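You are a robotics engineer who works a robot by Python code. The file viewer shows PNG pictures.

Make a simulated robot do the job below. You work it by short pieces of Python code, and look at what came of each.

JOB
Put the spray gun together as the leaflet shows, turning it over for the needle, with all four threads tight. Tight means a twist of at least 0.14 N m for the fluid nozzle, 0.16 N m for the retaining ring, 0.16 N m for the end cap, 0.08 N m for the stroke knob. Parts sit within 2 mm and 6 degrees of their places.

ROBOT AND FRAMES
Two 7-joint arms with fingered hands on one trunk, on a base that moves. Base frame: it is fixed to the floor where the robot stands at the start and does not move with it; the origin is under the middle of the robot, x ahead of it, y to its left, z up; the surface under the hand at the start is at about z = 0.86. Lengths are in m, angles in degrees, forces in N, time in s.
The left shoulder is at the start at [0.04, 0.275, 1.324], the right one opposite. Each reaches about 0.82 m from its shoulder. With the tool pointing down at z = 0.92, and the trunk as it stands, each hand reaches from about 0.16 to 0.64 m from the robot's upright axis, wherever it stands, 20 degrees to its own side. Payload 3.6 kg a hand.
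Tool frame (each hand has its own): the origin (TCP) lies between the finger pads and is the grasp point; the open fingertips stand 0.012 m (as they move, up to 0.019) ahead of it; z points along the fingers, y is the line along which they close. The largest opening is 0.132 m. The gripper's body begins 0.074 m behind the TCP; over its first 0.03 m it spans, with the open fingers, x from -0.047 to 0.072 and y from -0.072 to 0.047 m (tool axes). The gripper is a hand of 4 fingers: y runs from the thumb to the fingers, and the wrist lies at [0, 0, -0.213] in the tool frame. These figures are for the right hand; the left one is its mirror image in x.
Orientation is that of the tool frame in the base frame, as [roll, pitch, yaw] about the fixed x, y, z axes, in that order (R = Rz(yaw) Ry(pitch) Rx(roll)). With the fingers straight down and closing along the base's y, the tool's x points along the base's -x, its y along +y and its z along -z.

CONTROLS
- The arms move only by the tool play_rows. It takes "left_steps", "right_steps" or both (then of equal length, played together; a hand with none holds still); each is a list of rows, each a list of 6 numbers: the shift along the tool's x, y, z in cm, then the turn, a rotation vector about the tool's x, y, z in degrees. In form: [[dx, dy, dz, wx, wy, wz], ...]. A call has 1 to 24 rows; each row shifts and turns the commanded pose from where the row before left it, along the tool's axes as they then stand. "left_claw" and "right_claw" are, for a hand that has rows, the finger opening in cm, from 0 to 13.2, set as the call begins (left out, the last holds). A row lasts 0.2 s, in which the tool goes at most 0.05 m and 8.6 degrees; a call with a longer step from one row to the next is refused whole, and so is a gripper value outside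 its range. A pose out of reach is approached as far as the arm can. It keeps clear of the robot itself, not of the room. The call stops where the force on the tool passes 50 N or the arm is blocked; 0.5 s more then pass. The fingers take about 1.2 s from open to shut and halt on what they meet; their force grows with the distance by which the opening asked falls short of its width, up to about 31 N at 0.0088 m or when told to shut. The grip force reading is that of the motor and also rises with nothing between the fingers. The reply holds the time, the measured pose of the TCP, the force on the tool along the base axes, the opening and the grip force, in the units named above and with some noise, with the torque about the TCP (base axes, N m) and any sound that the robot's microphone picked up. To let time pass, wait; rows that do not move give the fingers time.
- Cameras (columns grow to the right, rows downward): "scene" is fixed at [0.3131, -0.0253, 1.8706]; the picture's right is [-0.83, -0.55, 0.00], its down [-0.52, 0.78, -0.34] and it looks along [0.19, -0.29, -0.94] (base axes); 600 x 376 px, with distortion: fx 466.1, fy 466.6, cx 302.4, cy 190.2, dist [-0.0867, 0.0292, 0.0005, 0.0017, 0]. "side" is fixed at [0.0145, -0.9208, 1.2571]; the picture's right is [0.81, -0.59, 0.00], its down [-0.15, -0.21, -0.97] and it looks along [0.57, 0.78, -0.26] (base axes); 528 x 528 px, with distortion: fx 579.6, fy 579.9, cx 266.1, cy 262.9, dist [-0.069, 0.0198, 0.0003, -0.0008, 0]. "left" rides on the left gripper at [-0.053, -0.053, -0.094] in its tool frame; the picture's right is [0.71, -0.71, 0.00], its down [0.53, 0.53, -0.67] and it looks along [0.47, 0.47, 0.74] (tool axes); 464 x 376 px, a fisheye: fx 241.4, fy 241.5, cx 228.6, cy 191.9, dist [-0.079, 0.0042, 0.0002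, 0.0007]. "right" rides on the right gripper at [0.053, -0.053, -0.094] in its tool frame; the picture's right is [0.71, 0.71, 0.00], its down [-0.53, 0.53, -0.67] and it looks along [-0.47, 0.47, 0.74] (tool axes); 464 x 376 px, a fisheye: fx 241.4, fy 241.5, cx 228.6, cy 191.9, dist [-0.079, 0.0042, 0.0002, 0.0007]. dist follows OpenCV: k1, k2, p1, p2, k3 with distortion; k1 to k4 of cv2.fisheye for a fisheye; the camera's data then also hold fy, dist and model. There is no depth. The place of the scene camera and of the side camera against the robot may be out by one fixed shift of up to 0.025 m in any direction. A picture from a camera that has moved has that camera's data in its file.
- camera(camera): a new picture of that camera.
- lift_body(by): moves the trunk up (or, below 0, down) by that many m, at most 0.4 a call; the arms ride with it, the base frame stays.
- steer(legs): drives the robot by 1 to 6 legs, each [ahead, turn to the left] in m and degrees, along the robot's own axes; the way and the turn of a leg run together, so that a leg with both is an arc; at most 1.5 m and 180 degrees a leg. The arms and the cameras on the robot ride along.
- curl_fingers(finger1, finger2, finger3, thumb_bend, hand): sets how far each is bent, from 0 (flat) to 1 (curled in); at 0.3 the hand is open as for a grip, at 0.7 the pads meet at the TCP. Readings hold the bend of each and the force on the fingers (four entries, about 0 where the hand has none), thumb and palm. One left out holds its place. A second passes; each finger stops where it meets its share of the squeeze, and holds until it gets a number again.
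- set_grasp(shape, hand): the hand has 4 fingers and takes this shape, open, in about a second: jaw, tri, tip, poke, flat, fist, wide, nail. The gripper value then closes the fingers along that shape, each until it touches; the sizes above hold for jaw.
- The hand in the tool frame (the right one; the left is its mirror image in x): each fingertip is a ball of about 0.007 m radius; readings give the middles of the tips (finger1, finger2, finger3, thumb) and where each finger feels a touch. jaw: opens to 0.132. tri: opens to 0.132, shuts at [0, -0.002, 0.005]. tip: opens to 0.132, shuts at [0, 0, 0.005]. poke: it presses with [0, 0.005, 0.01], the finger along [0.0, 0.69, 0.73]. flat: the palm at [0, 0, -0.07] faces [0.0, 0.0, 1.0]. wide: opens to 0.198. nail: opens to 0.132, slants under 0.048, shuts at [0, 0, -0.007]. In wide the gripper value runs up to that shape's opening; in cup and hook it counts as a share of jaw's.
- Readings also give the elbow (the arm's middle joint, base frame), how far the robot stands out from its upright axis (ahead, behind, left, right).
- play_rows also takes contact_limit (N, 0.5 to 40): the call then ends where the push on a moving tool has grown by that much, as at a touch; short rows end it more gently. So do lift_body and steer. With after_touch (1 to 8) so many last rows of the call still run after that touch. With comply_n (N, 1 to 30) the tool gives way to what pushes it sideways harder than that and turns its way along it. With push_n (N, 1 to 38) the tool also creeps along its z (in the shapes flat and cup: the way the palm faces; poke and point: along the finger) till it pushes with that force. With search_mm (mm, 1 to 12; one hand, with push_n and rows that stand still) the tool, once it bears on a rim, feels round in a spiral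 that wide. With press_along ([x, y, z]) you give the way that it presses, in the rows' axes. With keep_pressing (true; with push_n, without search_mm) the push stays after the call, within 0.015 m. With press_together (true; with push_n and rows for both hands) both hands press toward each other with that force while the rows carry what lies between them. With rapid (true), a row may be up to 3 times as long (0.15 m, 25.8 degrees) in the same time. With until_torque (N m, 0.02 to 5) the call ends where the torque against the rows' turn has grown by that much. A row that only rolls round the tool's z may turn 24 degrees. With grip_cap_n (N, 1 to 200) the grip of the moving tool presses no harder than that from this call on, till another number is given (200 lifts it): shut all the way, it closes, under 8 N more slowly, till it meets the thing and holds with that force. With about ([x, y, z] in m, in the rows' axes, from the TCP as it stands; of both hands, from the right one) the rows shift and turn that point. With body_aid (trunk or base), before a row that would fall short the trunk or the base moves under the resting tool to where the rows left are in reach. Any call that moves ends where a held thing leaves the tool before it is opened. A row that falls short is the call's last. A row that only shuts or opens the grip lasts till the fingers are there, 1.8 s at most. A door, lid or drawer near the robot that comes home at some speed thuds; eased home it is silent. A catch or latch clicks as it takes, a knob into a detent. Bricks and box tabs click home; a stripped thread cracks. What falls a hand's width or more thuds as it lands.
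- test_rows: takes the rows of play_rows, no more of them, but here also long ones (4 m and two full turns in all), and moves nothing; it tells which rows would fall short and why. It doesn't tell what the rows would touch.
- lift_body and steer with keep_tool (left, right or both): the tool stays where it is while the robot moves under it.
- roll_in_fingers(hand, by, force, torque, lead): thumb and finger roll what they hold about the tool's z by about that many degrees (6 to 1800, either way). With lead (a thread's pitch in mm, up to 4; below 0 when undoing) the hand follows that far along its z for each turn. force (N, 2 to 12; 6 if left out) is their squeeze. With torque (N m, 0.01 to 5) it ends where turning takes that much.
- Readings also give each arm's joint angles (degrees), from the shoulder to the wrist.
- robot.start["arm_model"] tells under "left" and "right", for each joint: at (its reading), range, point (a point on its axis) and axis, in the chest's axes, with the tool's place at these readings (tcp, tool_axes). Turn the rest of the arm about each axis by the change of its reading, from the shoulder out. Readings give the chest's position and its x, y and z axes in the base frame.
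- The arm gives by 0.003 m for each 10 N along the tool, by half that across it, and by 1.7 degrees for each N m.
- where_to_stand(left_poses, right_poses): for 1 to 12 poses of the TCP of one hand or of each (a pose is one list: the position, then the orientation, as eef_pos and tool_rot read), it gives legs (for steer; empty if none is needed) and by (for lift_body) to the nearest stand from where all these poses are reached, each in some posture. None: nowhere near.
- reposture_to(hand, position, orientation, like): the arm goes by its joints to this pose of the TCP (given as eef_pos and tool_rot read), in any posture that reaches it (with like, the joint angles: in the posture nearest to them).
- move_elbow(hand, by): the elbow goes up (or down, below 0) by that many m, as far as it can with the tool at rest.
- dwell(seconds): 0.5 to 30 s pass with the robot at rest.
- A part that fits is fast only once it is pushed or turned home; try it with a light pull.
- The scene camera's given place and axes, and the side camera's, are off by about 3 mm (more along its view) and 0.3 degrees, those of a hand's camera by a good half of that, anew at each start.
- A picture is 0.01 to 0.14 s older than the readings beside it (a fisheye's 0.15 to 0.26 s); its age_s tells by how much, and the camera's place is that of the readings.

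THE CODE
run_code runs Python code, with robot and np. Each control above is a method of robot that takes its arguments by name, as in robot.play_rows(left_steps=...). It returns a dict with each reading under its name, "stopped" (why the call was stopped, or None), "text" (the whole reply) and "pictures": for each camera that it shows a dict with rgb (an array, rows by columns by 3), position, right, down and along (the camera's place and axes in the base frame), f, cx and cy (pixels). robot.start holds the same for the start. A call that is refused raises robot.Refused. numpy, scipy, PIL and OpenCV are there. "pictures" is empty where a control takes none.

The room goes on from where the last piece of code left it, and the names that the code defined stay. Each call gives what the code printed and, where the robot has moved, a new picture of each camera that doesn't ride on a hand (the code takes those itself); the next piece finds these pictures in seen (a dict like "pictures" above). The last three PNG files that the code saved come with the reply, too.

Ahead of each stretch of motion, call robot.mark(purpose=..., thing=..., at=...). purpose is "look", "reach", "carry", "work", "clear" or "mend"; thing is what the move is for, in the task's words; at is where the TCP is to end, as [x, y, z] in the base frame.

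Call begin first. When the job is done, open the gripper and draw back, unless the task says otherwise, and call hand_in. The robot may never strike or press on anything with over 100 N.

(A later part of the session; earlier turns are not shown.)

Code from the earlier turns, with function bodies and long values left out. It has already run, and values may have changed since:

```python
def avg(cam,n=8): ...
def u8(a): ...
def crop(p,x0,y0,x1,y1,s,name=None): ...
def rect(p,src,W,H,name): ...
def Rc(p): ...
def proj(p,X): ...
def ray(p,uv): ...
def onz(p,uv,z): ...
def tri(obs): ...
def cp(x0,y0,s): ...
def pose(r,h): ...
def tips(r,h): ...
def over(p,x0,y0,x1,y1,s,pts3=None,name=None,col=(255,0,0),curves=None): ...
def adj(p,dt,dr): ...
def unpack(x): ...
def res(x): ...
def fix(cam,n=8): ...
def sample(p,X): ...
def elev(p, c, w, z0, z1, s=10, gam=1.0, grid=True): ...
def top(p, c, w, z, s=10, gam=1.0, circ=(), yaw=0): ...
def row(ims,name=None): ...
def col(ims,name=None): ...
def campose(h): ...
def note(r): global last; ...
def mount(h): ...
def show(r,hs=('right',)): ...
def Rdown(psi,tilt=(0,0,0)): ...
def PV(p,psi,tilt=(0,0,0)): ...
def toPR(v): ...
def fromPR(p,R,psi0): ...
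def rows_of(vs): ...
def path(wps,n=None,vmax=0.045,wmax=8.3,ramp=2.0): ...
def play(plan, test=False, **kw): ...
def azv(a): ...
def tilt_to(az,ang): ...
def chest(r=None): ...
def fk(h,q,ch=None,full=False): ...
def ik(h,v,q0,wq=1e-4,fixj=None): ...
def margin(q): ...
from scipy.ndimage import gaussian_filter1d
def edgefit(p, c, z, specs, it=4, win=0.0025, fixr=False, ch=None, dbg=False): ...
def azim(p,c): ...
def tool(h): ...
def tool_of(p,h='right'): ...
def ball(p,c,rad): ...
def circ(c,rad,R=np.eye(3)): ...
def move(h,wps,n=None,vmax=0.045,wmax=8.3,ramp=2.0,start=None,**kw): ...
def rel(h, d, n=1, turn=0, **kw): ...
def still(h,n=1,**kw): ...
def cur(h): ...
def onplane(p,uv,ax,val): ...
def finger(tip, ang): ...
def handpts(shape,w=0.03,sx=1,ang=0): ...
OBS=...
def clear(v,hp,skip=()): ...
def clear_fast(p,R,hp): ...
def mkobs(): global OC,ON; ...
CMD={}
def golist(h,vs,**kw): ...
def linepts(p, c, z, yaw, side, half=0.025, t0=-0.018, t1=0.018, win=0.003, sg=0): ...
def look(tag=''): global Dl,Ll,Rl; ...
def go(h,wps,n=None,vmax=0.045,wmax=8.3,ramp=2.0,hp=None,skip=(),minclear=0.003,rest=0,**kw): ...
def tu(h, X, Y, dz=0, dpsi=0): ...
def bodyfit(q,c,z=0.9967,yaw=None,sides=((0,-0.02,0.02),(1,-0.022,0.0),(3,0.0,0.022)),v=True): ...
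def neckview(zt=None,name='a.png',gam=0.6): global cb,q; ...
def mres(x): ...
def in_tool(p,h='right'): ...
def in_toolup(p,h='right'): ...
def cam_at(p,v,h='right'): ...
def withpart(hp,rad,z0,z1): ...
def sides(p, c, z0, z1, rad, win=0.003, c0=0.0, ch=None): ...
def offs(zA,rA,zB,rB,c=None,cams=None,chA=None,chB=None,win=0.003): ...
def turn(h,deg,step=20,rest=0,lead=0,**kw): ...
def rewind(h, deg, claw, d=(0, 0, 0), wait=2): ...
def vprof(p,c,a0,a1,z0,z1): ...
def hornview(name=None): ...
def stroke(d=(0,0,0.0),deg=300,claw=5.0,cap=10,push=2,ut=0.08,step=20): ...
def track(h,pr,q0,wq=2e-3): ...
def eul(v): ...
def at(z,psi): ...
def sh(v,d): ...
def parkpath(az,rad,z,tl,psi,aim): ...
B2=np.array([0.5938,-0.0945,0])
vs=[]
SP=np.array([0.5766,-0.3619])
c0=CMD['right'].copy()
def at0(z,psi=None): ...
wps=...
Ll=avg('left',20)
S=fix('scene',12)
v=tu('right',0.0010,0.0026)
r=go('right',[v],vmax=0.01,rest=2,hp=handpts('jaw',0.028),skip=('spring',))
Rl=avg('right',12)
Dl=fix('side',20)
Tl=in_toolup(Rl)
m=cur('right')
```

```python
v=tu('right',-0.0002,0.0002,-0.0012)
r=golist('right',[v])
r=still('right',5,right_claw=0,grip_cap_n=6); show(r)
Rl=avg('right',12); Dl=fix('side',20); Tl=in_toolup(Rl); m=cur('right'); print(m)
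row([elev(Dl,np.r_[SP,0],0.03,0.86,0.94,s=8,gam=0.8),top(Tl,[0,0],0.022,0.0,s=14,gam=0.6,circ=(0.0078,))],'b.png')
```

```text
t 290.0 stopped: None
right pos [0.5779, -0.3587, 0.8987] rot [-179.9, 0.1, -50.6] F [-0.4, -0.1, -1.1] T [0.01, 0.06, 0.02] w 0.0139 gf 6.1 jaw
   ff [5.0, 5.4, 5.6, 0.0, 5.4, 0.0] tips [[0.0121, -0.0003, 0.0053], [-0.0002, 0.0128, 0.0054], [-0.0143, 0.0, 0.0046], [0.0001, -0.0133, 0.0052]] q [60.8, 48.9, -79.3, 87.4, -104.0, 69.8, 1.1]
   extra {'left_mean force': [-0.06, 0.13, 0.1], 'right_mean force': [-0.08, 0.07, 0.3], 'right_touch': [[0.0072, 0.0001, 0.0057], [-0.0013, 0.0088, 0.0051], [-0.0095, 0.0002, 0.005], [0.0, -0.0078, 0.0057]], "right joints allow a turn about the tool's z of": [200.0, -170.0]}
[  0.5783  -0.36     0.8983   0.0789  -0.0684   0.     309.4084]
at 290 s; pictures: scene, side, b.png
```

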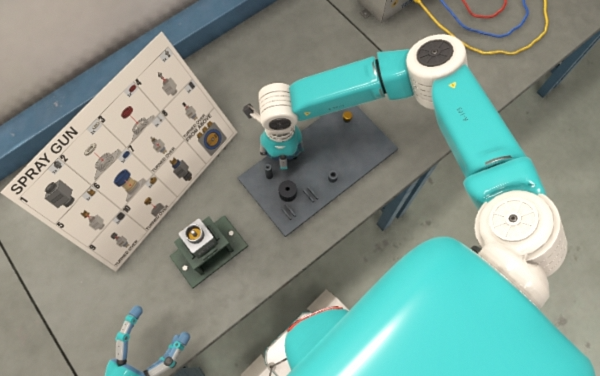

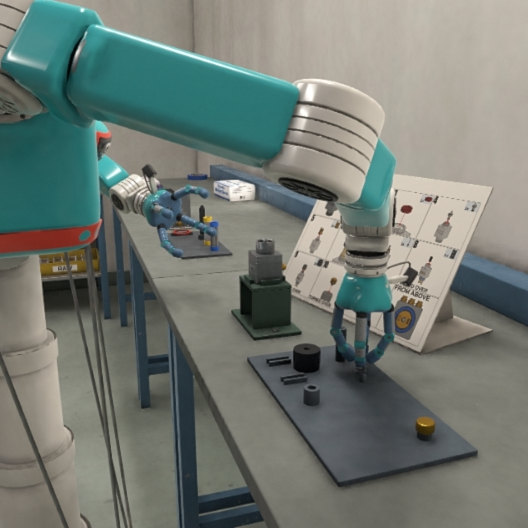

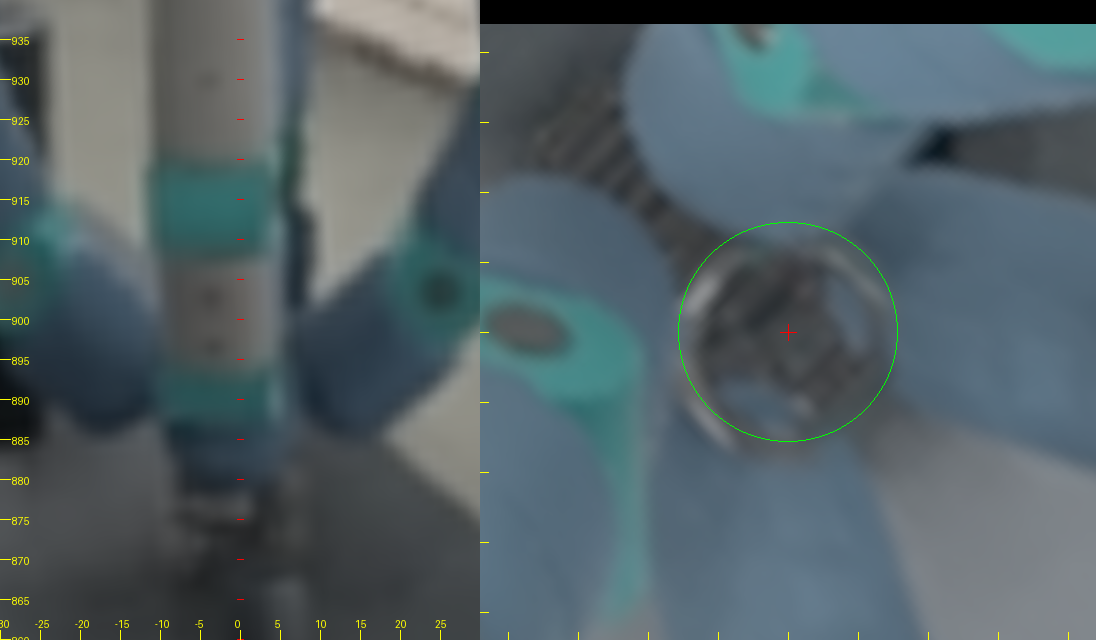

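```python
del OBS['spring']; OBS['stem']=((B2[0],B2[1]),0.004,0.99,1.023); mkobs()
c0=CMD['right'].copy()
robot.mark(purpose='carry',thing='spring',at=[float(B2[0]),float(B2[1]),1.034])
wps=[PV([c0[0],c0[1],0.925],310),PV([c0[0],c0[1]+0.002,0.968],313),PV([0.585,-0.27,1.055],336),PV([0.592,-0.15,1.076],360),PV([B2[0],B2[1],1.063],370)]
r=go('right',wps,vmax=0.033,rest=2,hp=withpart(handpts('jaw',0.015),0.008,0.006,0.022)); show(r)
Rl=avg('right',10); Dl=fix('side',20); Ll=avg('left',20); Tl=in_toolup(Rl); m=cur('right'); print(m)
row([elev(Dl,B2,0.025,0.995,1.07,s=9,gam=0.8),elev(Ll,B2,0.025,0.995,1.07,s=9,gam=0.8),elev(Rl,B2,0.025,0.995,1.07,s=9,gam=0.8)],'a.png')
```

```text
clearance (np.float64(0.009725349914269732), 'peg') rows 14
t 293.3 stopped: None
right pos [0.5939, -0.093, 1.0637] rot [179.8, 0.1, 9.4] F [-0.2, 0.2, -0.5] T [-0.02, -0.01, 0.01] w 0.0142 gf 4.1 jaw
   ff [3.3, 3.8, 3.7, 0.0, 3.9, 0.1] tips [[0.0121, -0.0003, 0.0053], [-0.0002, 0.0128, 0.0054], [-0.0143, 0.0, 0.0046], [0.0001, -0.0133, 0.0052]] q [85.7, 20.1, -75.2, 84.1, -93.3, 87.2, -31.0]
   extra {'left_mean force': [-0.33, -0.35, -0.07], 'right_mean force': [0.01, 0.08, -0.03], 'right_touch': [[0.0067, -0.0002, 0.0045], [-0.0012, 0.0098, 0.0052], [-0.0091, 0.0005, 0.0048], [-0.0006, -0.0079, 0.005]], "right joints allow a turn about the tool's z of": [200.0, -140.0]}
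[  0.5935  -0.0932   1.0636  -0.1981  -0.0435   0.     369.3564]
at 293 s; pictures: scene, side, a.png
```

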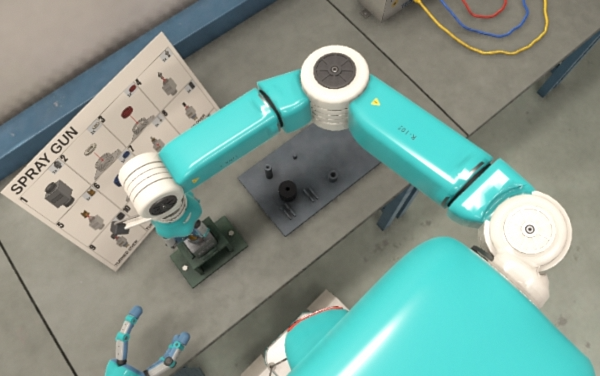

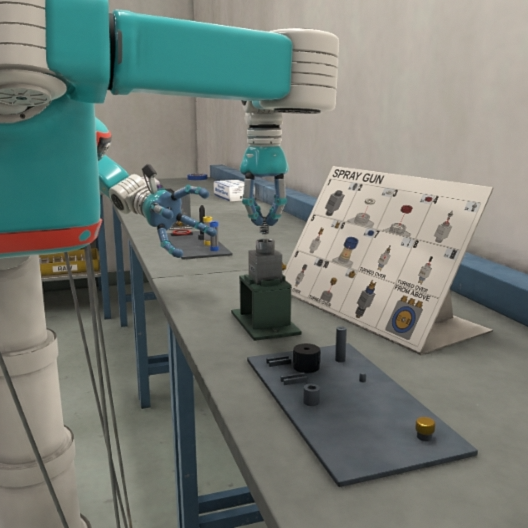

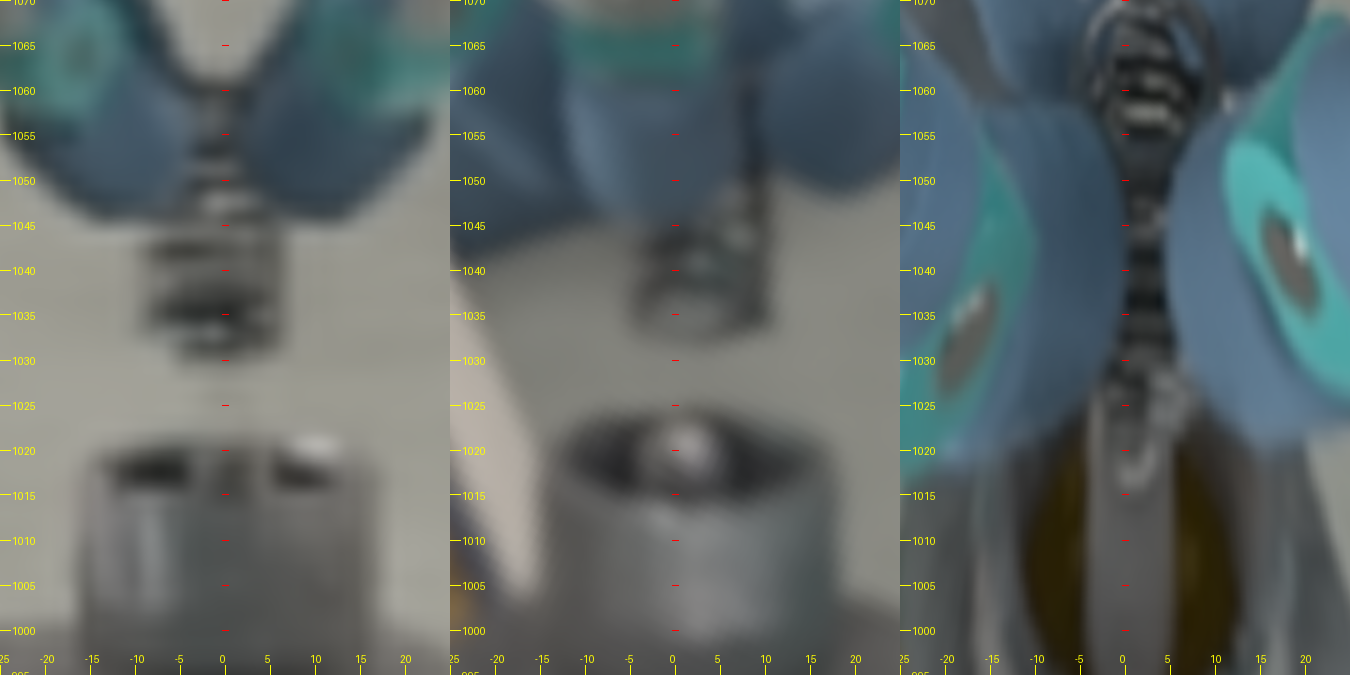

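```python
v=CMD['right'].copy(); v[0]+=0.0019; v[1]-=0.0004
vs=[]
for z in [1.0615,1.059,1.055,1.050,1.045,1.041,1.038,1.036,1.0345,1.0335,1.0335]:
    w=v.copy(); w[2]=z; vs.append(w)
r=golist('right',vs,contact_limit=2.5); show(r)
if r['stopped']: CMD['right'][:2]=v[:2]; CMD['right'][3:]=v[3:]
Rl=avg('right',10); Dl=fix('side',20); Ll=avg('left',20); Tl=in_toolup(Rl); m=cur('right'); print(m)
row([elev(Dl,B2,0.025,0.995,1.07,s=9,gam=0.8),elev(Ll,B2,0.025,0.995,1.07,s=9,gam=0.8),top(Tl,[0,0],0.02,0.0,s=12,gam=0.6)],'a.png')
```

```text
t 295.8 stopped: None
right pos [0.5975, -0.0947, 1.0346] rot [179.8, 0.0, 9.3] F [1.2, -0.9, -0.1] T [0.02, -0.04, 0.02] w 0.0141 gf 4.3 jaw
   ff [3.3, 3.8, 4.4, 0.0, 3.8, 0.0] tips [[0.0121, -0.0003, 0.0053], [-0.0002, 0.0128, 0.0054], [-0.0124, -0.0003, 0.0054], [0.0001, -0.0133, 0.0052]] q [83.4, 19.0, -77.1, 82.4, -95.5, 84.8, -31.9]
   extra {'right_touch': [[0.0084, 0.0006, 0.0054], [-0.0009, 0.0085, 0.0053], [-0.0088, -0.0009, 0.0051], [0.0002, -0.0078, 0.0052]], "right joints allow a turn about the tool's z of": [210.0, -140.0]}
[  0.5967  -0.095    1.0344  -0.1922  -0.0633  -0.     369.2798]
at 296 s; pictures: scene, side, a.png
```

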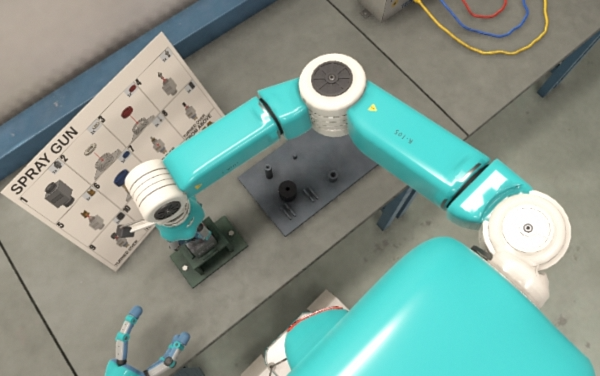

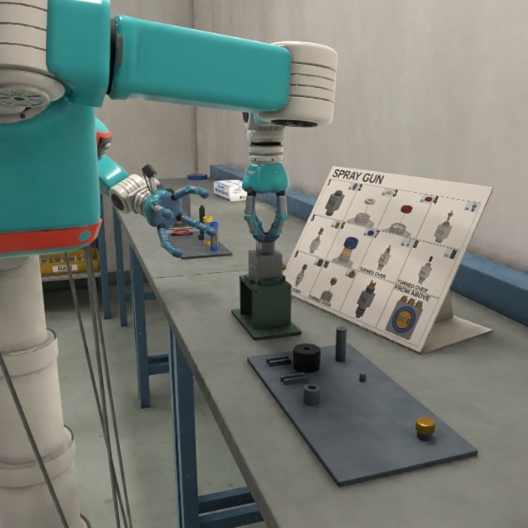

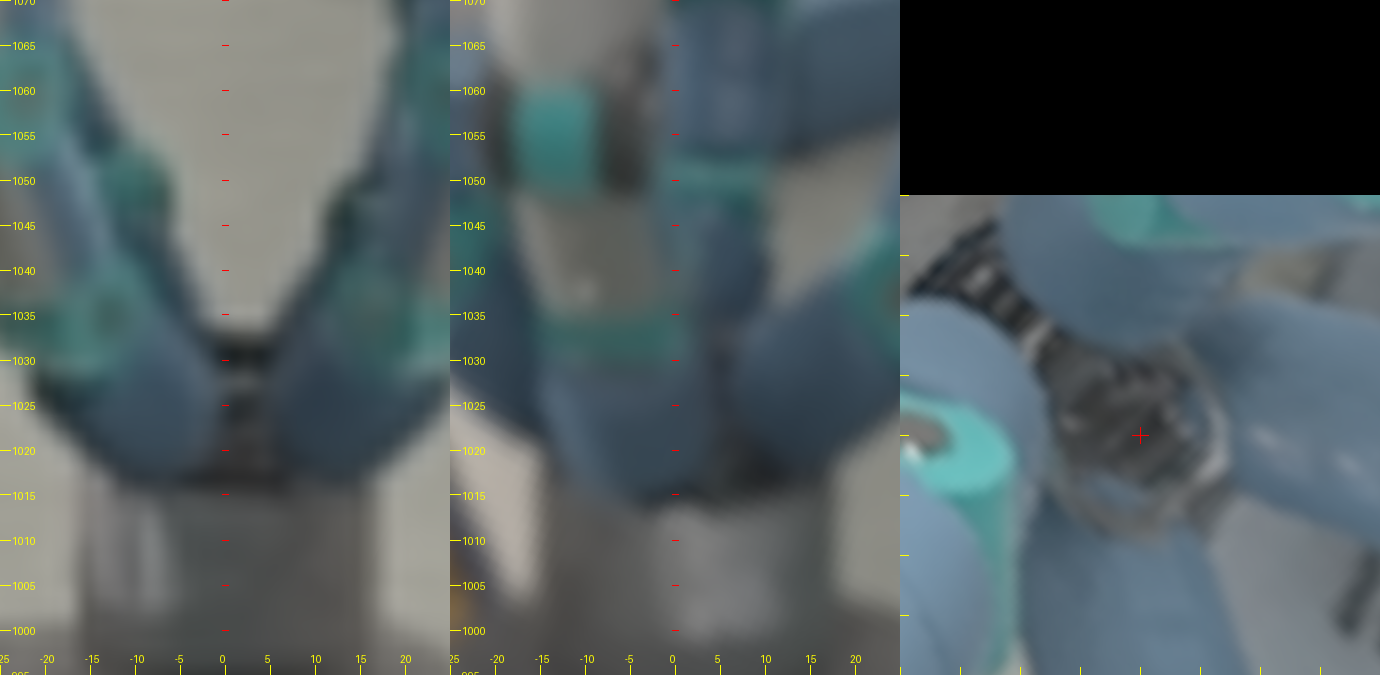

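```python
v=CMD['right'].copy(); v[0]-=0.0011; v[1]+=0.0006; v[2]-=0.0004
r=golist('right',[v,v]); show(r)
Rl=avg('right',10); Dl=fix('side',20); Ll=avg('left',20); Tl=in_toolup(Rl); m=cur('right'); print(m)
row([elev(Dl,B2,0.025,0.995,1.07,s=9,gam=0.8),elev(Ll,B2,0.025,0.995,1.07,s=9,gam=0.8)],'a.png')
```

```text
t 296.3 stopped: None
right pos [0.5963, -0.0926, 1.0323] rot [179.8, 0.0, 9.3] F [-0.5, 0.0, -1.1] T [-0.01, 0.0, 0.03] w 0.0142 gf 4.3 jaw
   ff [3.4, 3.9, 4.4, 0.1, 3.8, 0.1] tips [[0.0121, -0.0003, 0.0053], [-0.0002, 0.0128, 0.0054], [-0.0124, -0.0003, 0.0054], [0.0001, -0.0133, 0.0052]] q [83.4, 18.9, -77.2, 82.6, -95.6, 84.7, -31.6]
   extra {'right_touch': [[0.0085, -0.0003, 0.0052], [-0.0012, 0.0091, 0.005], [-0.0096, -0.0004, 0.0054], [-0.0005, -0.0081, 0.0043]], "right joints allow a turn about the tool's z of": [210.0, -140.0]}
[  0.5954  -0.0934   1.0326  -0.167   -0.0974  -0.     369.2926]
at 296 s; pictures: scene, side, a.png
```

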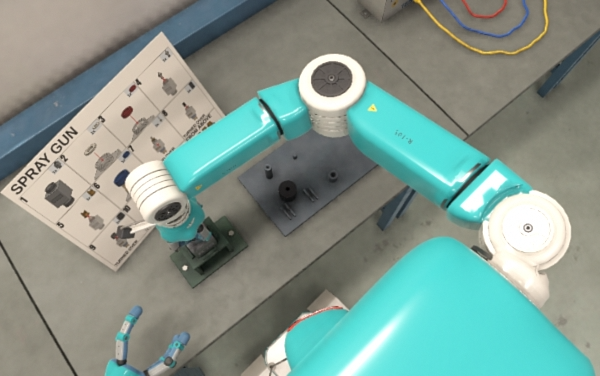

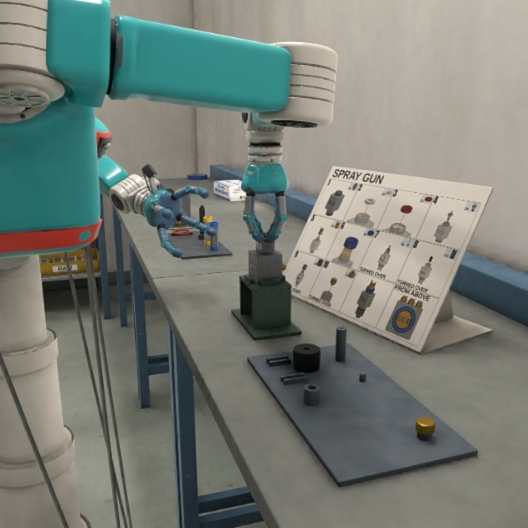

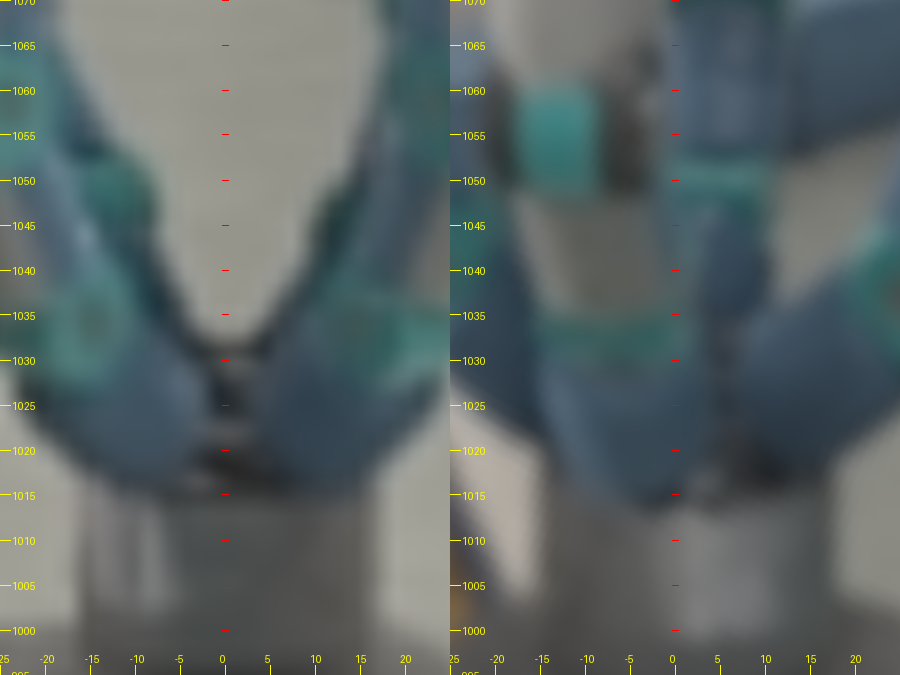

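```python
OBS['stem']=((B2[0],B2[1]),0.008,0.99,1.031); mkobs()
EC=np.array([0.5231,-0.3009])
c0=CMD['right'].copy()
robot.mark(purpose='clear',thing='spring',at=[float(c0[0]),float(c0[1]),1.06])
r=golist('right',[at0(c0[2]+0.0004),at0(c0[2]+0.001),at0(1.038),at0(1.048)],right_claw=5.2)
robot.mark(purpose='reach',thing='end cap',at=[float(EC[0]),float(EC[1]),0.896])
wps=[PV([0.589,-0.115,1.068],372),PV([0.548,-0.24,1.035],386),PV([EC[0]+0.003,EC[1]+0.004,0.965],395),PV([EC[0]+0.002,EC[1],0.925],395)]
r=go('right',wps,vmax=0.04,rest=2,hp=handpts('jaw',0.052)); show(r)
Rl=avg('right',10); Dl=fix('side',20); Ll=avg('left',20); S=fix('scene',12); Tl=in_toolup(Rl); m=cur('right'); print(m)
row([elev(Dl,B2,0.025,0.99,1.05,s=9,gam=0.8),elev(Ll,B2,0.025,0.99,1.05,s=9,gam=0.8),top(S,B2,0.025,1.025,s=10,gam=0.7)],'a.png')
row([elev(Dl,np.r_[EC,0],0.04,0.86,0.94,s=7,gam=0.7),top(Tl,[0,0],0.03,0.899-m[2],s=10,gam=0.5,circ=(0.02,0.004))],'b.png')
```

```text
clearance (np.float64(0.014886505805181171), 'endcap') rows 10
t 301.1 stopped: None
right pos [0.5233, -0.2998, 0.9256] rot [179.9, -0.1, 34.3] F [0.4, 0.2, 0.7] T [-0.02, -0.01, -0.02] w 0.0525 gf 0.1 jaw
   ff [0.0, 0.0, 0.0, 0.1, 0.0, 0.1] tips [[0.0329, 0.0003, 0.0056], [0.0001, 0.0311, 0.0053], [-0.0317, -0.0001, 0.0057], [0.0003, -0.0318, 0.0055]] q [64.9, 51.0, -84.3, 106.4, -107.1, 71.3, -65.1]
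   extra {'left_mean force': [-0.19, 0.26, 0.04], 'right_mean force': [-0.19, 0.38, 0.27], "right joints allow a turn about the tool's z of": [270.0, -110.0]}
[  0.5223  -0.3001   0.9249   0.0481  -0.1421   0.     394.2911]
at 301 s; pictures: scene, side, a.png, b.png
```

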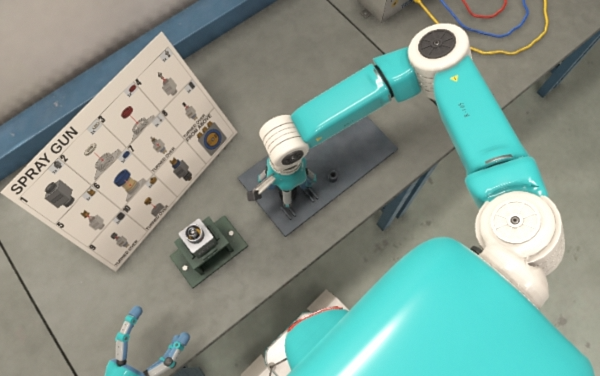

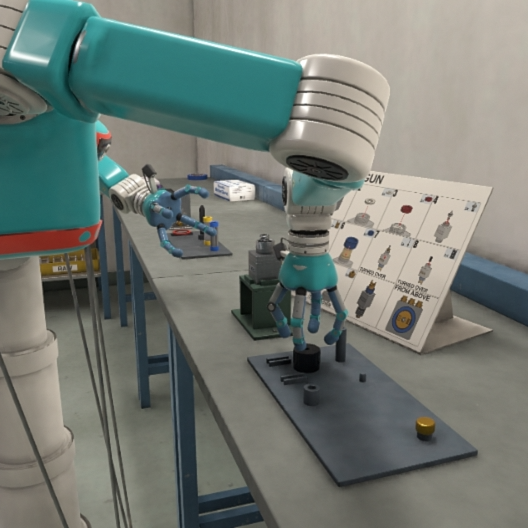

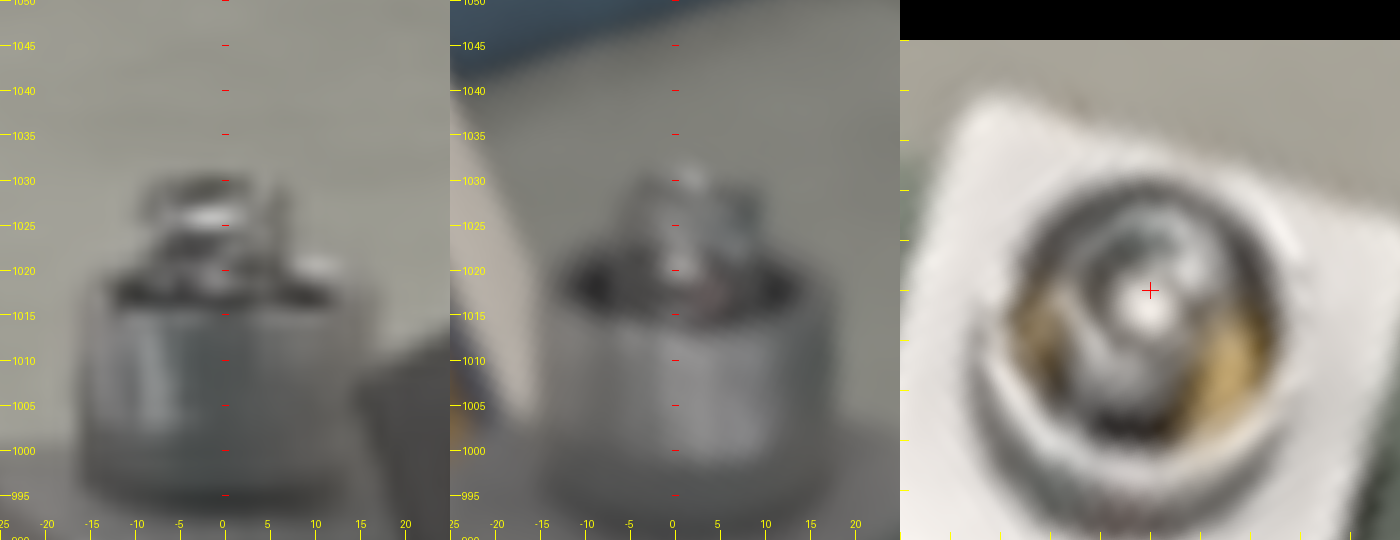

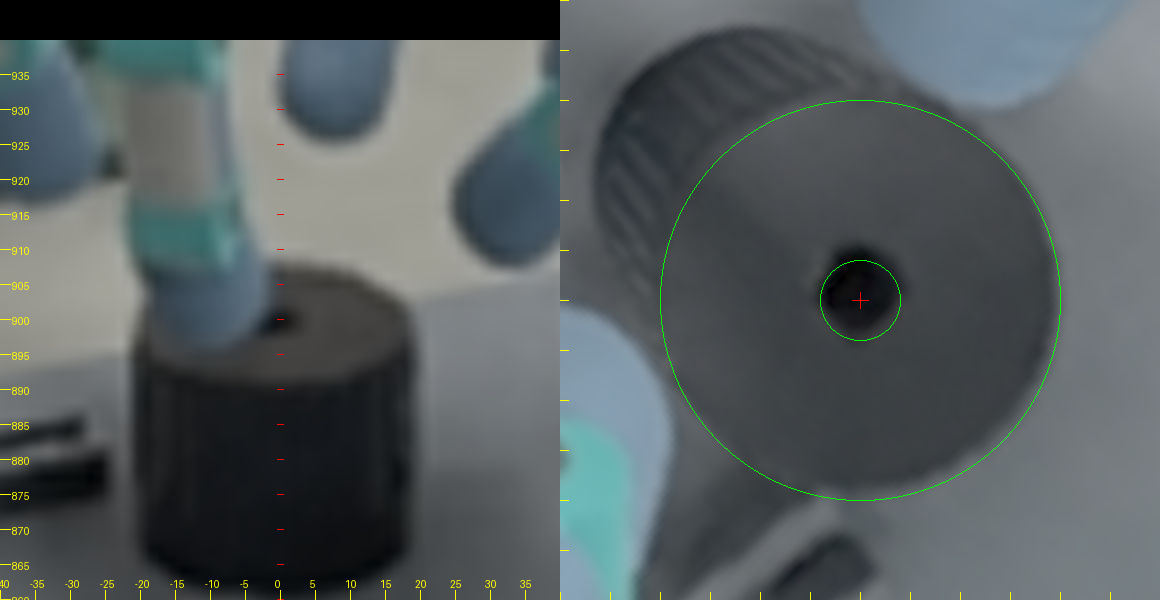

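```python
v=tu('right',0.0013,0.0); v[2]=0.8965
r=go('right',[v],vmax=0.01,rest=2,hp=handpts('jaw',0.052),skip=('endcap',)); show(r)
Rl=avg('right',12); Dl=fix('side',20); Tl=in_toolup(Rl); m=cur('right'); print(m)
for z in (0.002,0.003,0.004): print(edgefit(Tl,[0,0],z,[(0.004,0,0,360,0),(0.02,0,200,250,0),(0.02,0,110,150,0),(0.02,0,300,340,0)],win=0.002))
row([elev(Dl,np.r_[EC,0],0.04,0.86,0.94,s=7,gam=0.7),top(Tl,[0,0],0.03,0.003,s=10,gam=0.5,circ=(0.02,0.004))],'b.png')
```

```text
clearance (np.float64(0.008829045634951632), 'rail0') rows 5
t 302.6 stopped: None
right pos [0.524, -0.2994, 0.897] rot [179.9, -0.1, 34.3] F [0.3, 0.3, -0.1] T [0.0, -0.02, -0.01] w 0.0525 gf 0.0 jaw
   ff [0.1, 0.0, 0.1, 0.0, 0.1, 0.1] tips [[0.0329, 0.0003, 0.0056], [0.0001, 0.0311, 0.0053], [-0.0317, -0.0001, 0.0057], [0.0003, -0.0318, 0.0055]] q [62.6, 48.6, -85.5, 102.7, -109.5, 69.1, -65.9]
   extra {'left_mean force': [0.1, -0.12, 0.04], 'right_mean force': [-0.18, -0.06, -0.21], "right joints allow a turn about the tool's z of": [280.0, -110.0]}
[  0.5236  -0.2989   0.8967   0.0297  -0.1207   0.     394.2641]
(array([-0.001 , -0.0001,  0.002 ]), array([0.0044, 0.0206, 0.0204, 0.0201]), 0.1739931590171162)
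(array([-0.0004,  0.0005,  0.003 ]), array([0.0043, 0.0204, 0.0202, 0.0199]), 0.17048514991003205)
(array([0.0002, 0.001 , 0.004 ]), array([0.0043, 0.0201, 0.02  , 0.0196]), 0.16402613706619112)
at 303 s; pictures: scene, side, b.png
```

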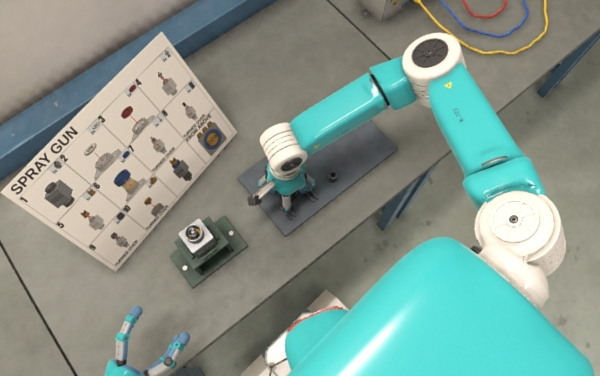

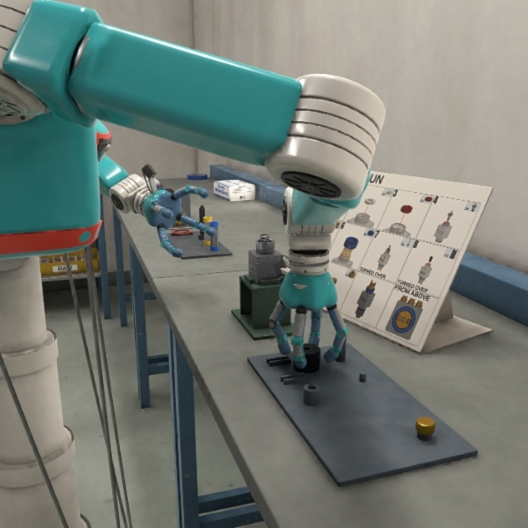

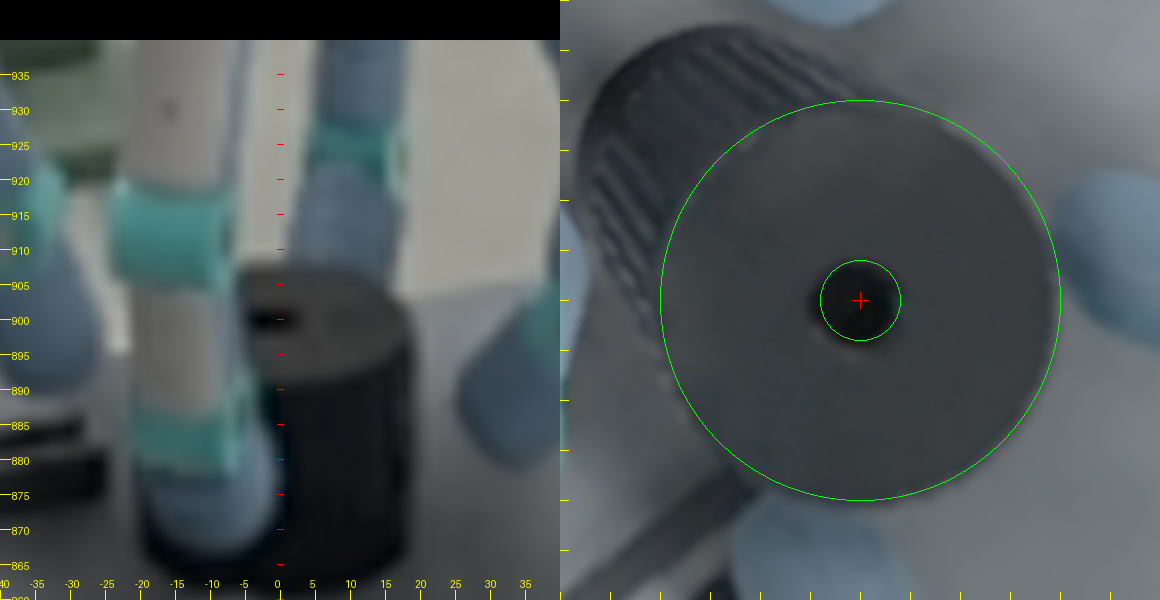

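```python
r=still('right',3,right_claw=0,grip_cap_n=13); show(r)
ff=r['right_finger forces']; assert min(ff[0],ff[1],ff[2],ff[4])>6
del OBS['endcap']; mkobs()
c0=CMD['right'].copy()
robot.mark(purpose='carry',thing='end cap',at=[float(B2[0]),float(B2[1]),1.04])
wps=[PV([c0[0],c0[1],0.92],395),PV([c0[0]+0.002,c0[1]+0.006,0.97],400),PV([0.553,-0.225,1.062],440),PV([0.587,-0.12,1.085],480),PV([B2[0]+0.0005,B2[1],1.068],490),PV([B2[0]+0.0005,B2[1],1.0535],490)]
hpE=withpart(handpts('jaw',0.036),0.02,0.0,0.012)
pr=path([c0]+wps,vmax=0.035); print(np.round(pr[:,[0,1,2,6]],4))
r=go('right',wps,vmax=0.035,rest=2,hp=hpE,skip=('stem','neck')); show(r)
Rl=avg('right',10); Dl=fix('side',20); Ll=avg('left',20); Tl=in_toolup(Rl); m=cur('right'); print(m)
row([elev(Dl,B2,0.03,0.99,1.07,s=9,gam=0.8),elev(Ll,B2,0.03,0.99,1.07,s=9,gam=0.8)],'a.png')
print(offs((1.027,1.033),0.02,(1.001,1.010),0.0165,c=B2))
```

```text
t 304.4 stopped: None
right pos [0.5237, -0.3012, 0.8954] rot [179.9, -0.2, 34.3] F [-0.9, 0.4, -0.1] T [-0.01, 0.01, -0.01] w 0.0376 gf 12.9 jaw
   ff [10.7, 11.2, 10.6, 0.0, 10.7, 0.1] tips [[0.0228, -0.0007, 0.0053], [-0.0004, 0.0223, 0.0049], [-0.0248, 0.0, 0.005], [0.0001, -0.0248, 0.0053]] q [62.5, 48.6, -85.6, 102.7, -109.6, 69.0, -65.9]
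   extra {'left_mean force': [-0.01, -0.11, -0.25], 'right_mean force': [-0.03, 0.12, -0.01], 'right_touch': [[0.0205, -0.0003, 0.0056], [-0.0005, 0.0205, 0.0057], [-0.0206, -0.0001, 0.0048], [0.0004, -0.0213, 0.0051]], "right joints allow a turn about the tool's z of": [280.0, -110.0]}
[[  0.5262  -0.3002   0.8965 395.    ]
 [  0.5262  -0.3002   0.9049 395.    ]
 [  0.5263  -0.2998   0.9303 395.3011]
 [  0.5277  -0.2955   0.9637 398.9614]
 [  0.5312  -0.2857   0.9952 405.917 ]
 [  0.5358  -0.2729   1.0182 413.9277]
 [  0.5408  -0.2592   1.0357 421.9385]
 [  0.5461  -0.2447   1.0495 429.9492]
 [  0.5515  -0.2292   1.06   437.9599]
 [  0.5576  -0.2116   1.0674 445.9703]
 [  0.5643  -0.1914   1.0739 453.981 ]
 [  0.5715  -0.1694   1.0793 461.9916]
 [  0.5787  -0.147    1.0831 470.0022]
 [  0.5854  -0.1252   1.0849 478.0128]
 [  0.5915  -0.1046   1.0801 486.0235]
 [  0.5943  -0.0945   1.062  490.    ]
 [  0.5943  -0.0945   1.0535 490.    ]]
clearance (np.float64(0.013458085070852025), 'rail0') rows 16
t 308.5 stopped: None
right pos [0.5945, -0.0927, 1.0518] rot [180.0, 0.1, 129.2] F [0.3, 0.3, -0.6] T [-0.05, 0.01, -0.02] w 0.0376 gf 12.9 jaw
   ff [11.4, 10.7, 12.1, 0.1, 10.6, 0.0] tips [[0.0234, 0.0, 0.0053], [-0.0004, 0.0223, 0.0049], [-0.0243, -0.0004, 0.0034], [0.0001, -0.024, 0.0046]] q [87.0, 20.5, -78.3, 84.0, -91.7, 84.1, -150.9]
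   extra {'left_mean force': [-0.1, 0.05, 0.34], 'right_mean force': [-0.34, -0.06, -0.61], 'right_touch': [[0.02, -0.0001, 0.0045], [0.0008, 0.0205, 0.005], [-0.02, 0.0001, 0.0041], [-0.0003, -0.021, 0.0049]], "right joints allow a turn about the tool's z of": [320.0, -20.0]}
[  0.5941  -0.0941   1.0524  -0.0374  -0.0862   0.     489.2103]
  A [ 0.06 38.96] B [ 0.22 33.61]
  A [ 0.88 39.34] B [ 1.35 33.32]
[0.0003 0.0006]
at 308 s; pictures: scene, side, a.png
```

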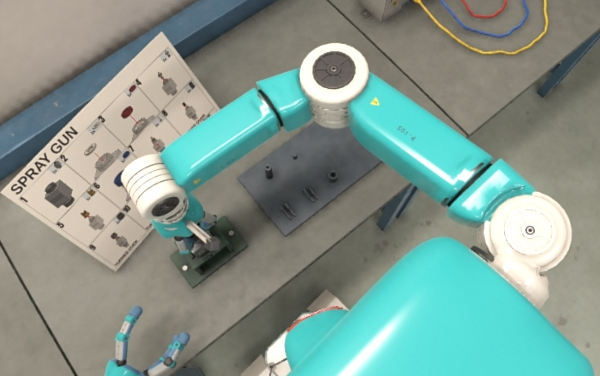

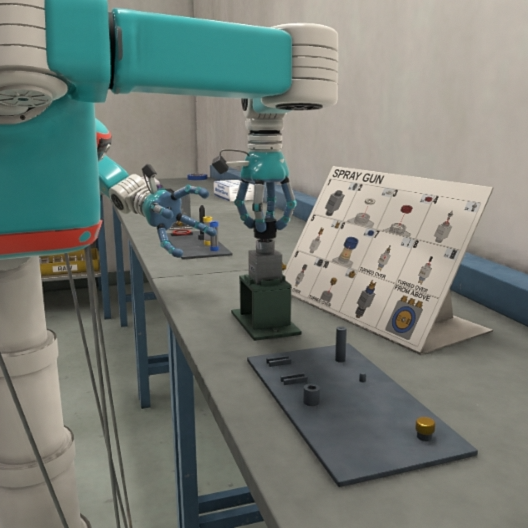

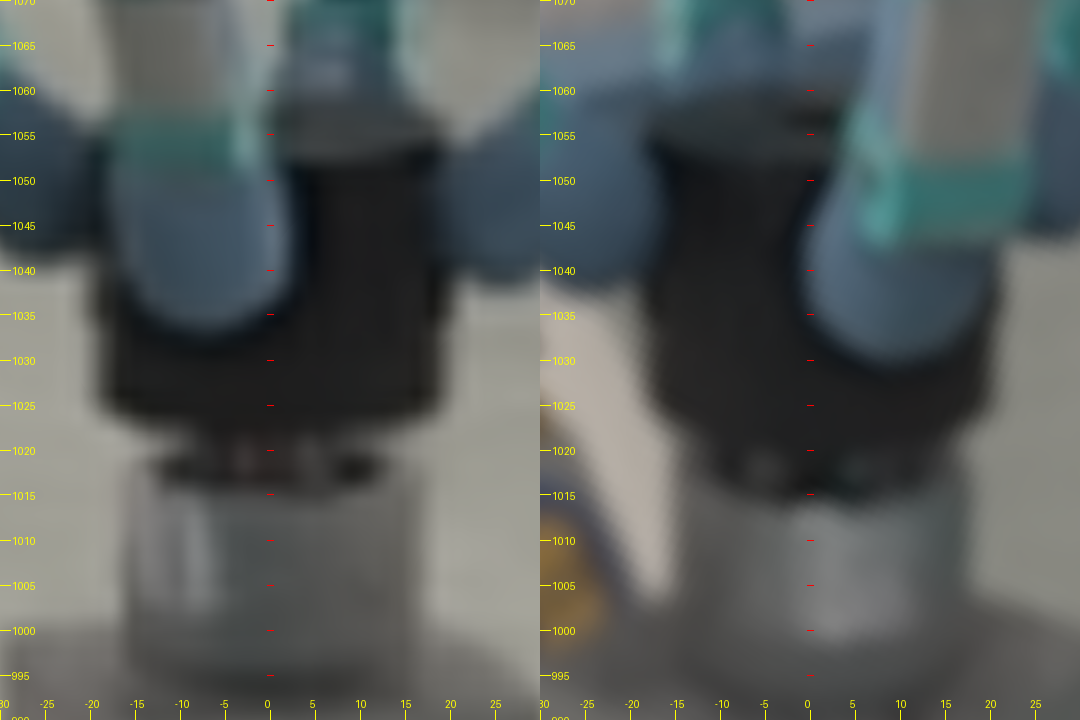

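```python
v=CMD['right'].copy(); v[0]-=0.0004; v[1]-=0.0004
vs=[]
for z in np.arange(1.052,1.028,-0.0015):
    w=v.copy(); w[2]=z; vs.append(w)
r=golist('right',vs,contact_limit=5); show(r)
if r['stopped']: CMD['right'][:2]=v[:2]; CMD['right'][3:]=v[3:]
Rl=avg('right',10); Dl=fix('side',20); Ll=avg('left',20); Tl=in_toolup(Rl); m=cur('right'); print(m)
row([elev(Dl,B2,0.03,0.99,1.07,s=9,gam=0.8),elev(Ll,B2,0.03,0.99,1.07,s=9,gam=0.8)],'a.png')
```

```text
STOP: stopped in row 13 (right hand): the force on the tool changed by as much as was asked; the commanded pose now lies on the row's line, as far along as the tool got
t 311.6 stopped: stopped in row 13 (right hand): the force on the tool changed by as much as was asked; the commanded pose now lies on the row's line, as far along as the tool got
right pos [0.5933, -0.0932, 1.0398] rot [179.8, 0.1, 129.1] F [0.1, 2.5, 1.9] T [0.04, 0.01, -0.02] w 0.0377 gf 12.9 jaw
   ff [11.5, 11.7, 11.5, 0.1, 11.6, 0.0] tips [[0.0234, 0.0, 0.0053], [0.0003, 0.024, 0.0045], [-0.0243, -0.0004, 0.0034], [0.0005, -0.0235, 0.004]] q [85.7, 20.0, -79.3, 83.5, -92.8, 82.8, -151.0]
   extra {'right_touch': [[0.0192, 0.0, 0.0051], [-0.0001, 0.0195, 0.0054], [-0.02, -0.0001, 0.0044], [-0.0001, -0.0197, 0.0043]], "right joints allow a turn about the tool's z of": [320.0, -20.0], 'stopped in row 13 (right hand)': "the force on the tool changed by as much as was asked; the commanded pose now lies on the row's line, as far along as the tool got"}
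[  0.5925  -0.0948   1.0395   0.019   -0.1694   0.     489.1117]
at 312 s; pictures: scene, side, a.png
```

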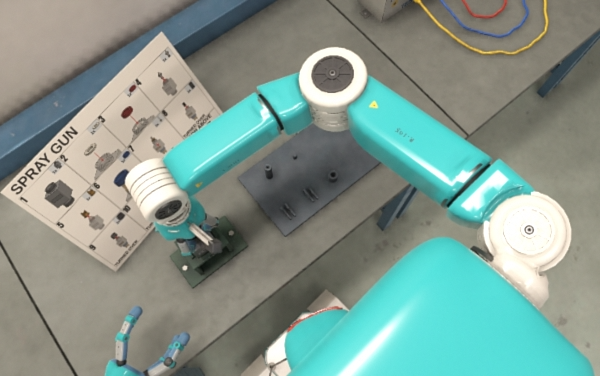

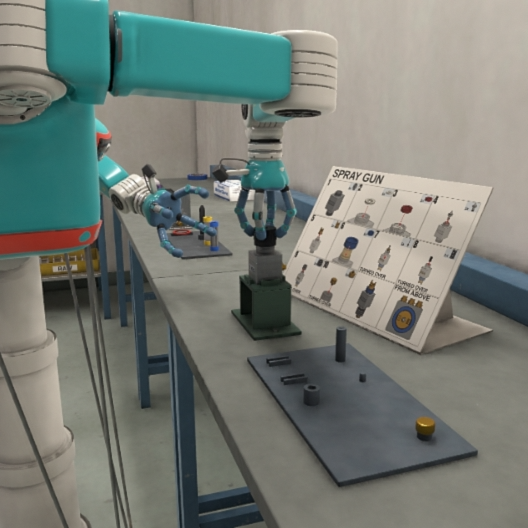

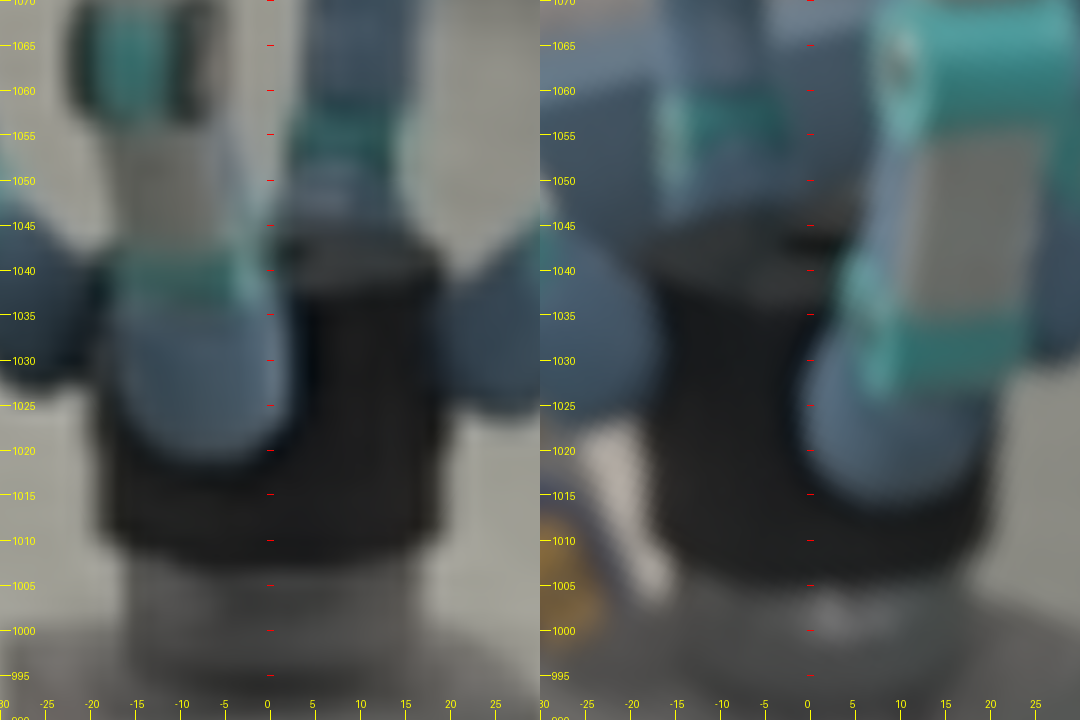

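```python
robot.mark(purpose='work',thing='end cap',at=[float(B2[0]),float(B2[1]),1.032])
rel('right',[0.0001,0.0005,0],1); CMD['right'][:2]+=[0.0001,0.0005]
r=turn('right',300,step=15,rest=2,push_n=6,until_torque=0.09); show(r)
Rl=avg('right',10); Dl=fix('side',20); Ll=avg('left',20); Tl=in_toolup(Rl); m=cur('right'); print(m)
row([elev(Dl,B2,0.03,0.99,1.07,s=9,gam=0.8),elev(Ll,B2,0.03,0.99,1.07,s=9,gam=0.8)],'a.png')
```

```text
turned 299.7 now [  0.5941  -0.0949   1.0364  -0.0467   0.1582   0.     189.3737]
t 317.2 stopped: None
right pos [0.5947, -0.0948, 1.036] rot [180.0, -0.1, -170.6] F [-0.9, -0.5, 7.1] T [-0.03, 0.03, 0.04] w 0.0377 gf 13.3 jaw
   ff [11.9, 11.4, 11.6, 0.1, 12.0, 0.0] tips [[0.0234, 0.0, 0.0053], [0.0003, 0.024, 0.0045], [-0.0243, -0.0004, 0.0034], [0.0005, -0.0235, 0.004]] q [80.7, 18.5, -72.8, 83.0, -98.5, 88.6, 147.9]
   extra {'left_mean force': [-0.05, -0.21, -0.04], 'right_mean force': [-0.85, -0.07, 5.65], 'right_touch': [[0.0202, 0.0003, 0.0052], [0.0001, 0.0195, 0.0048], [-0.0206, -0.0004, 0.0039], [-0.0001, -0.02, 0.0047]], "right joints allow a turn about the tool's z of": [20.0, -320.0]}
[  0.5941  -0.0949   1.0364  -0.0467   0.1582   0.     189.3737]
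at 317 s; pictures: scene, side, a.png
```

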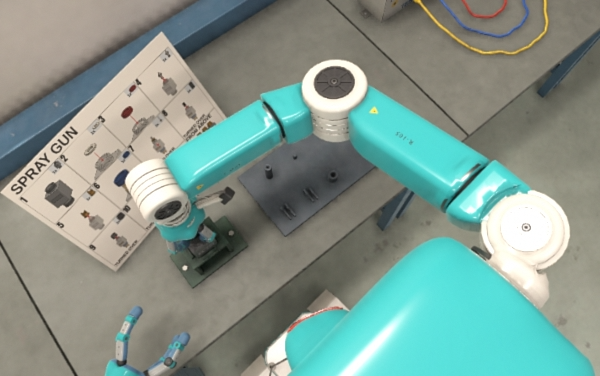

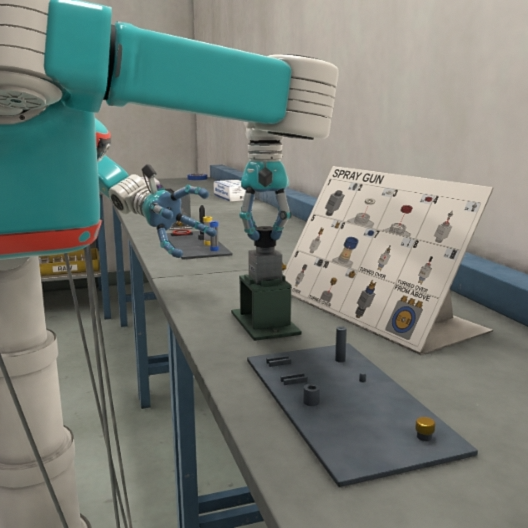

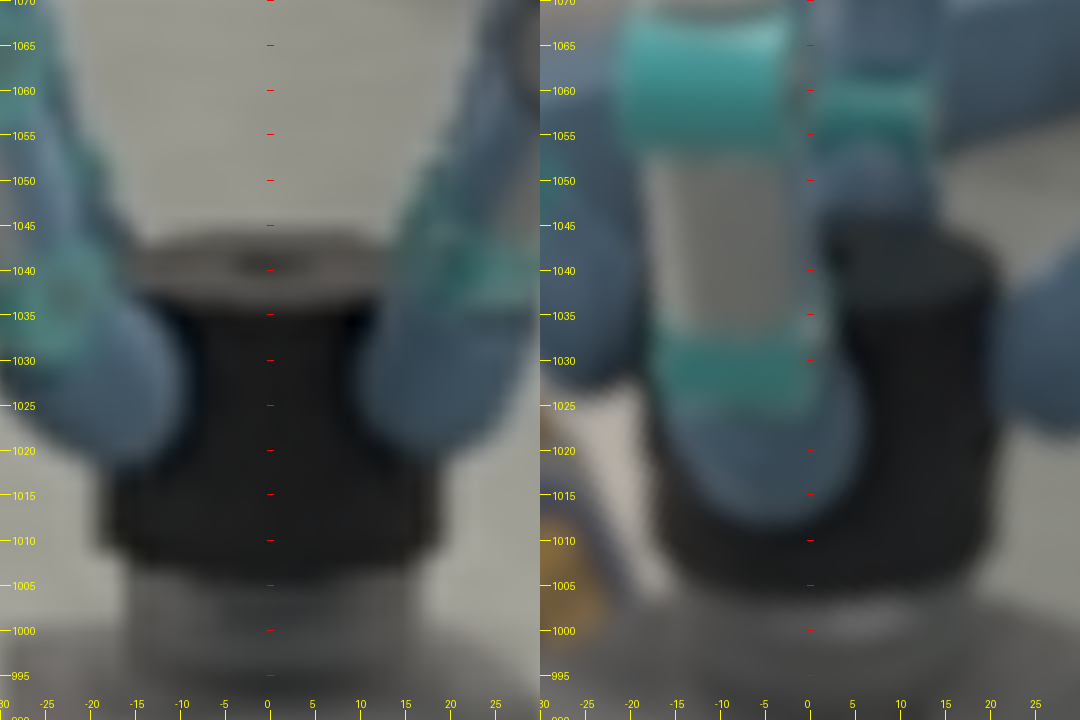

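```python
def capz(p=None,z0=0.998,z1=1.02):
    # height of the cap's near lower edge as the side camera sees it (relative measure)
    p=p or Dl; d=np.array([B2[0],B2[1],0.])-np.array([*p['position'][:2],0.]); d/=np.linalg.norm(d); e=np.array([d[1],-d[0],0])
    a=np.linspace(-0.006,0.006,25); z=np.arange(z0,z1,0.00005); A,Z=np.meshgrid(a,z)
    I=sample(p,np.array([B2[0],B2[1],0.])-d*0.0195+A[...,None]*e+Z[...,None]*np.array([0,0,1.])).mean((1,2))
    g=-gaussian_filter1d(I,8,order=1,mode='nearest'); i=g.argmax(); w=np.clip(g-0.5*g[i],0,None)*(np.abs(z-z[i])<0.003); return (w*z).sum()/w.sum()
print('before',capz())
rewind('right',300,5.2,(-0.0002,0,0.002))
Dl=fix('side',20); print('after',capz())
row([elev(Dl,B2,0.03,0.99,1.07,s=9,gam=0.8)],'a.png')
```

```text
before 1.0095400033962751
after 1.0095668764184589
at 321 s; pictures: scene, side, a.png
```

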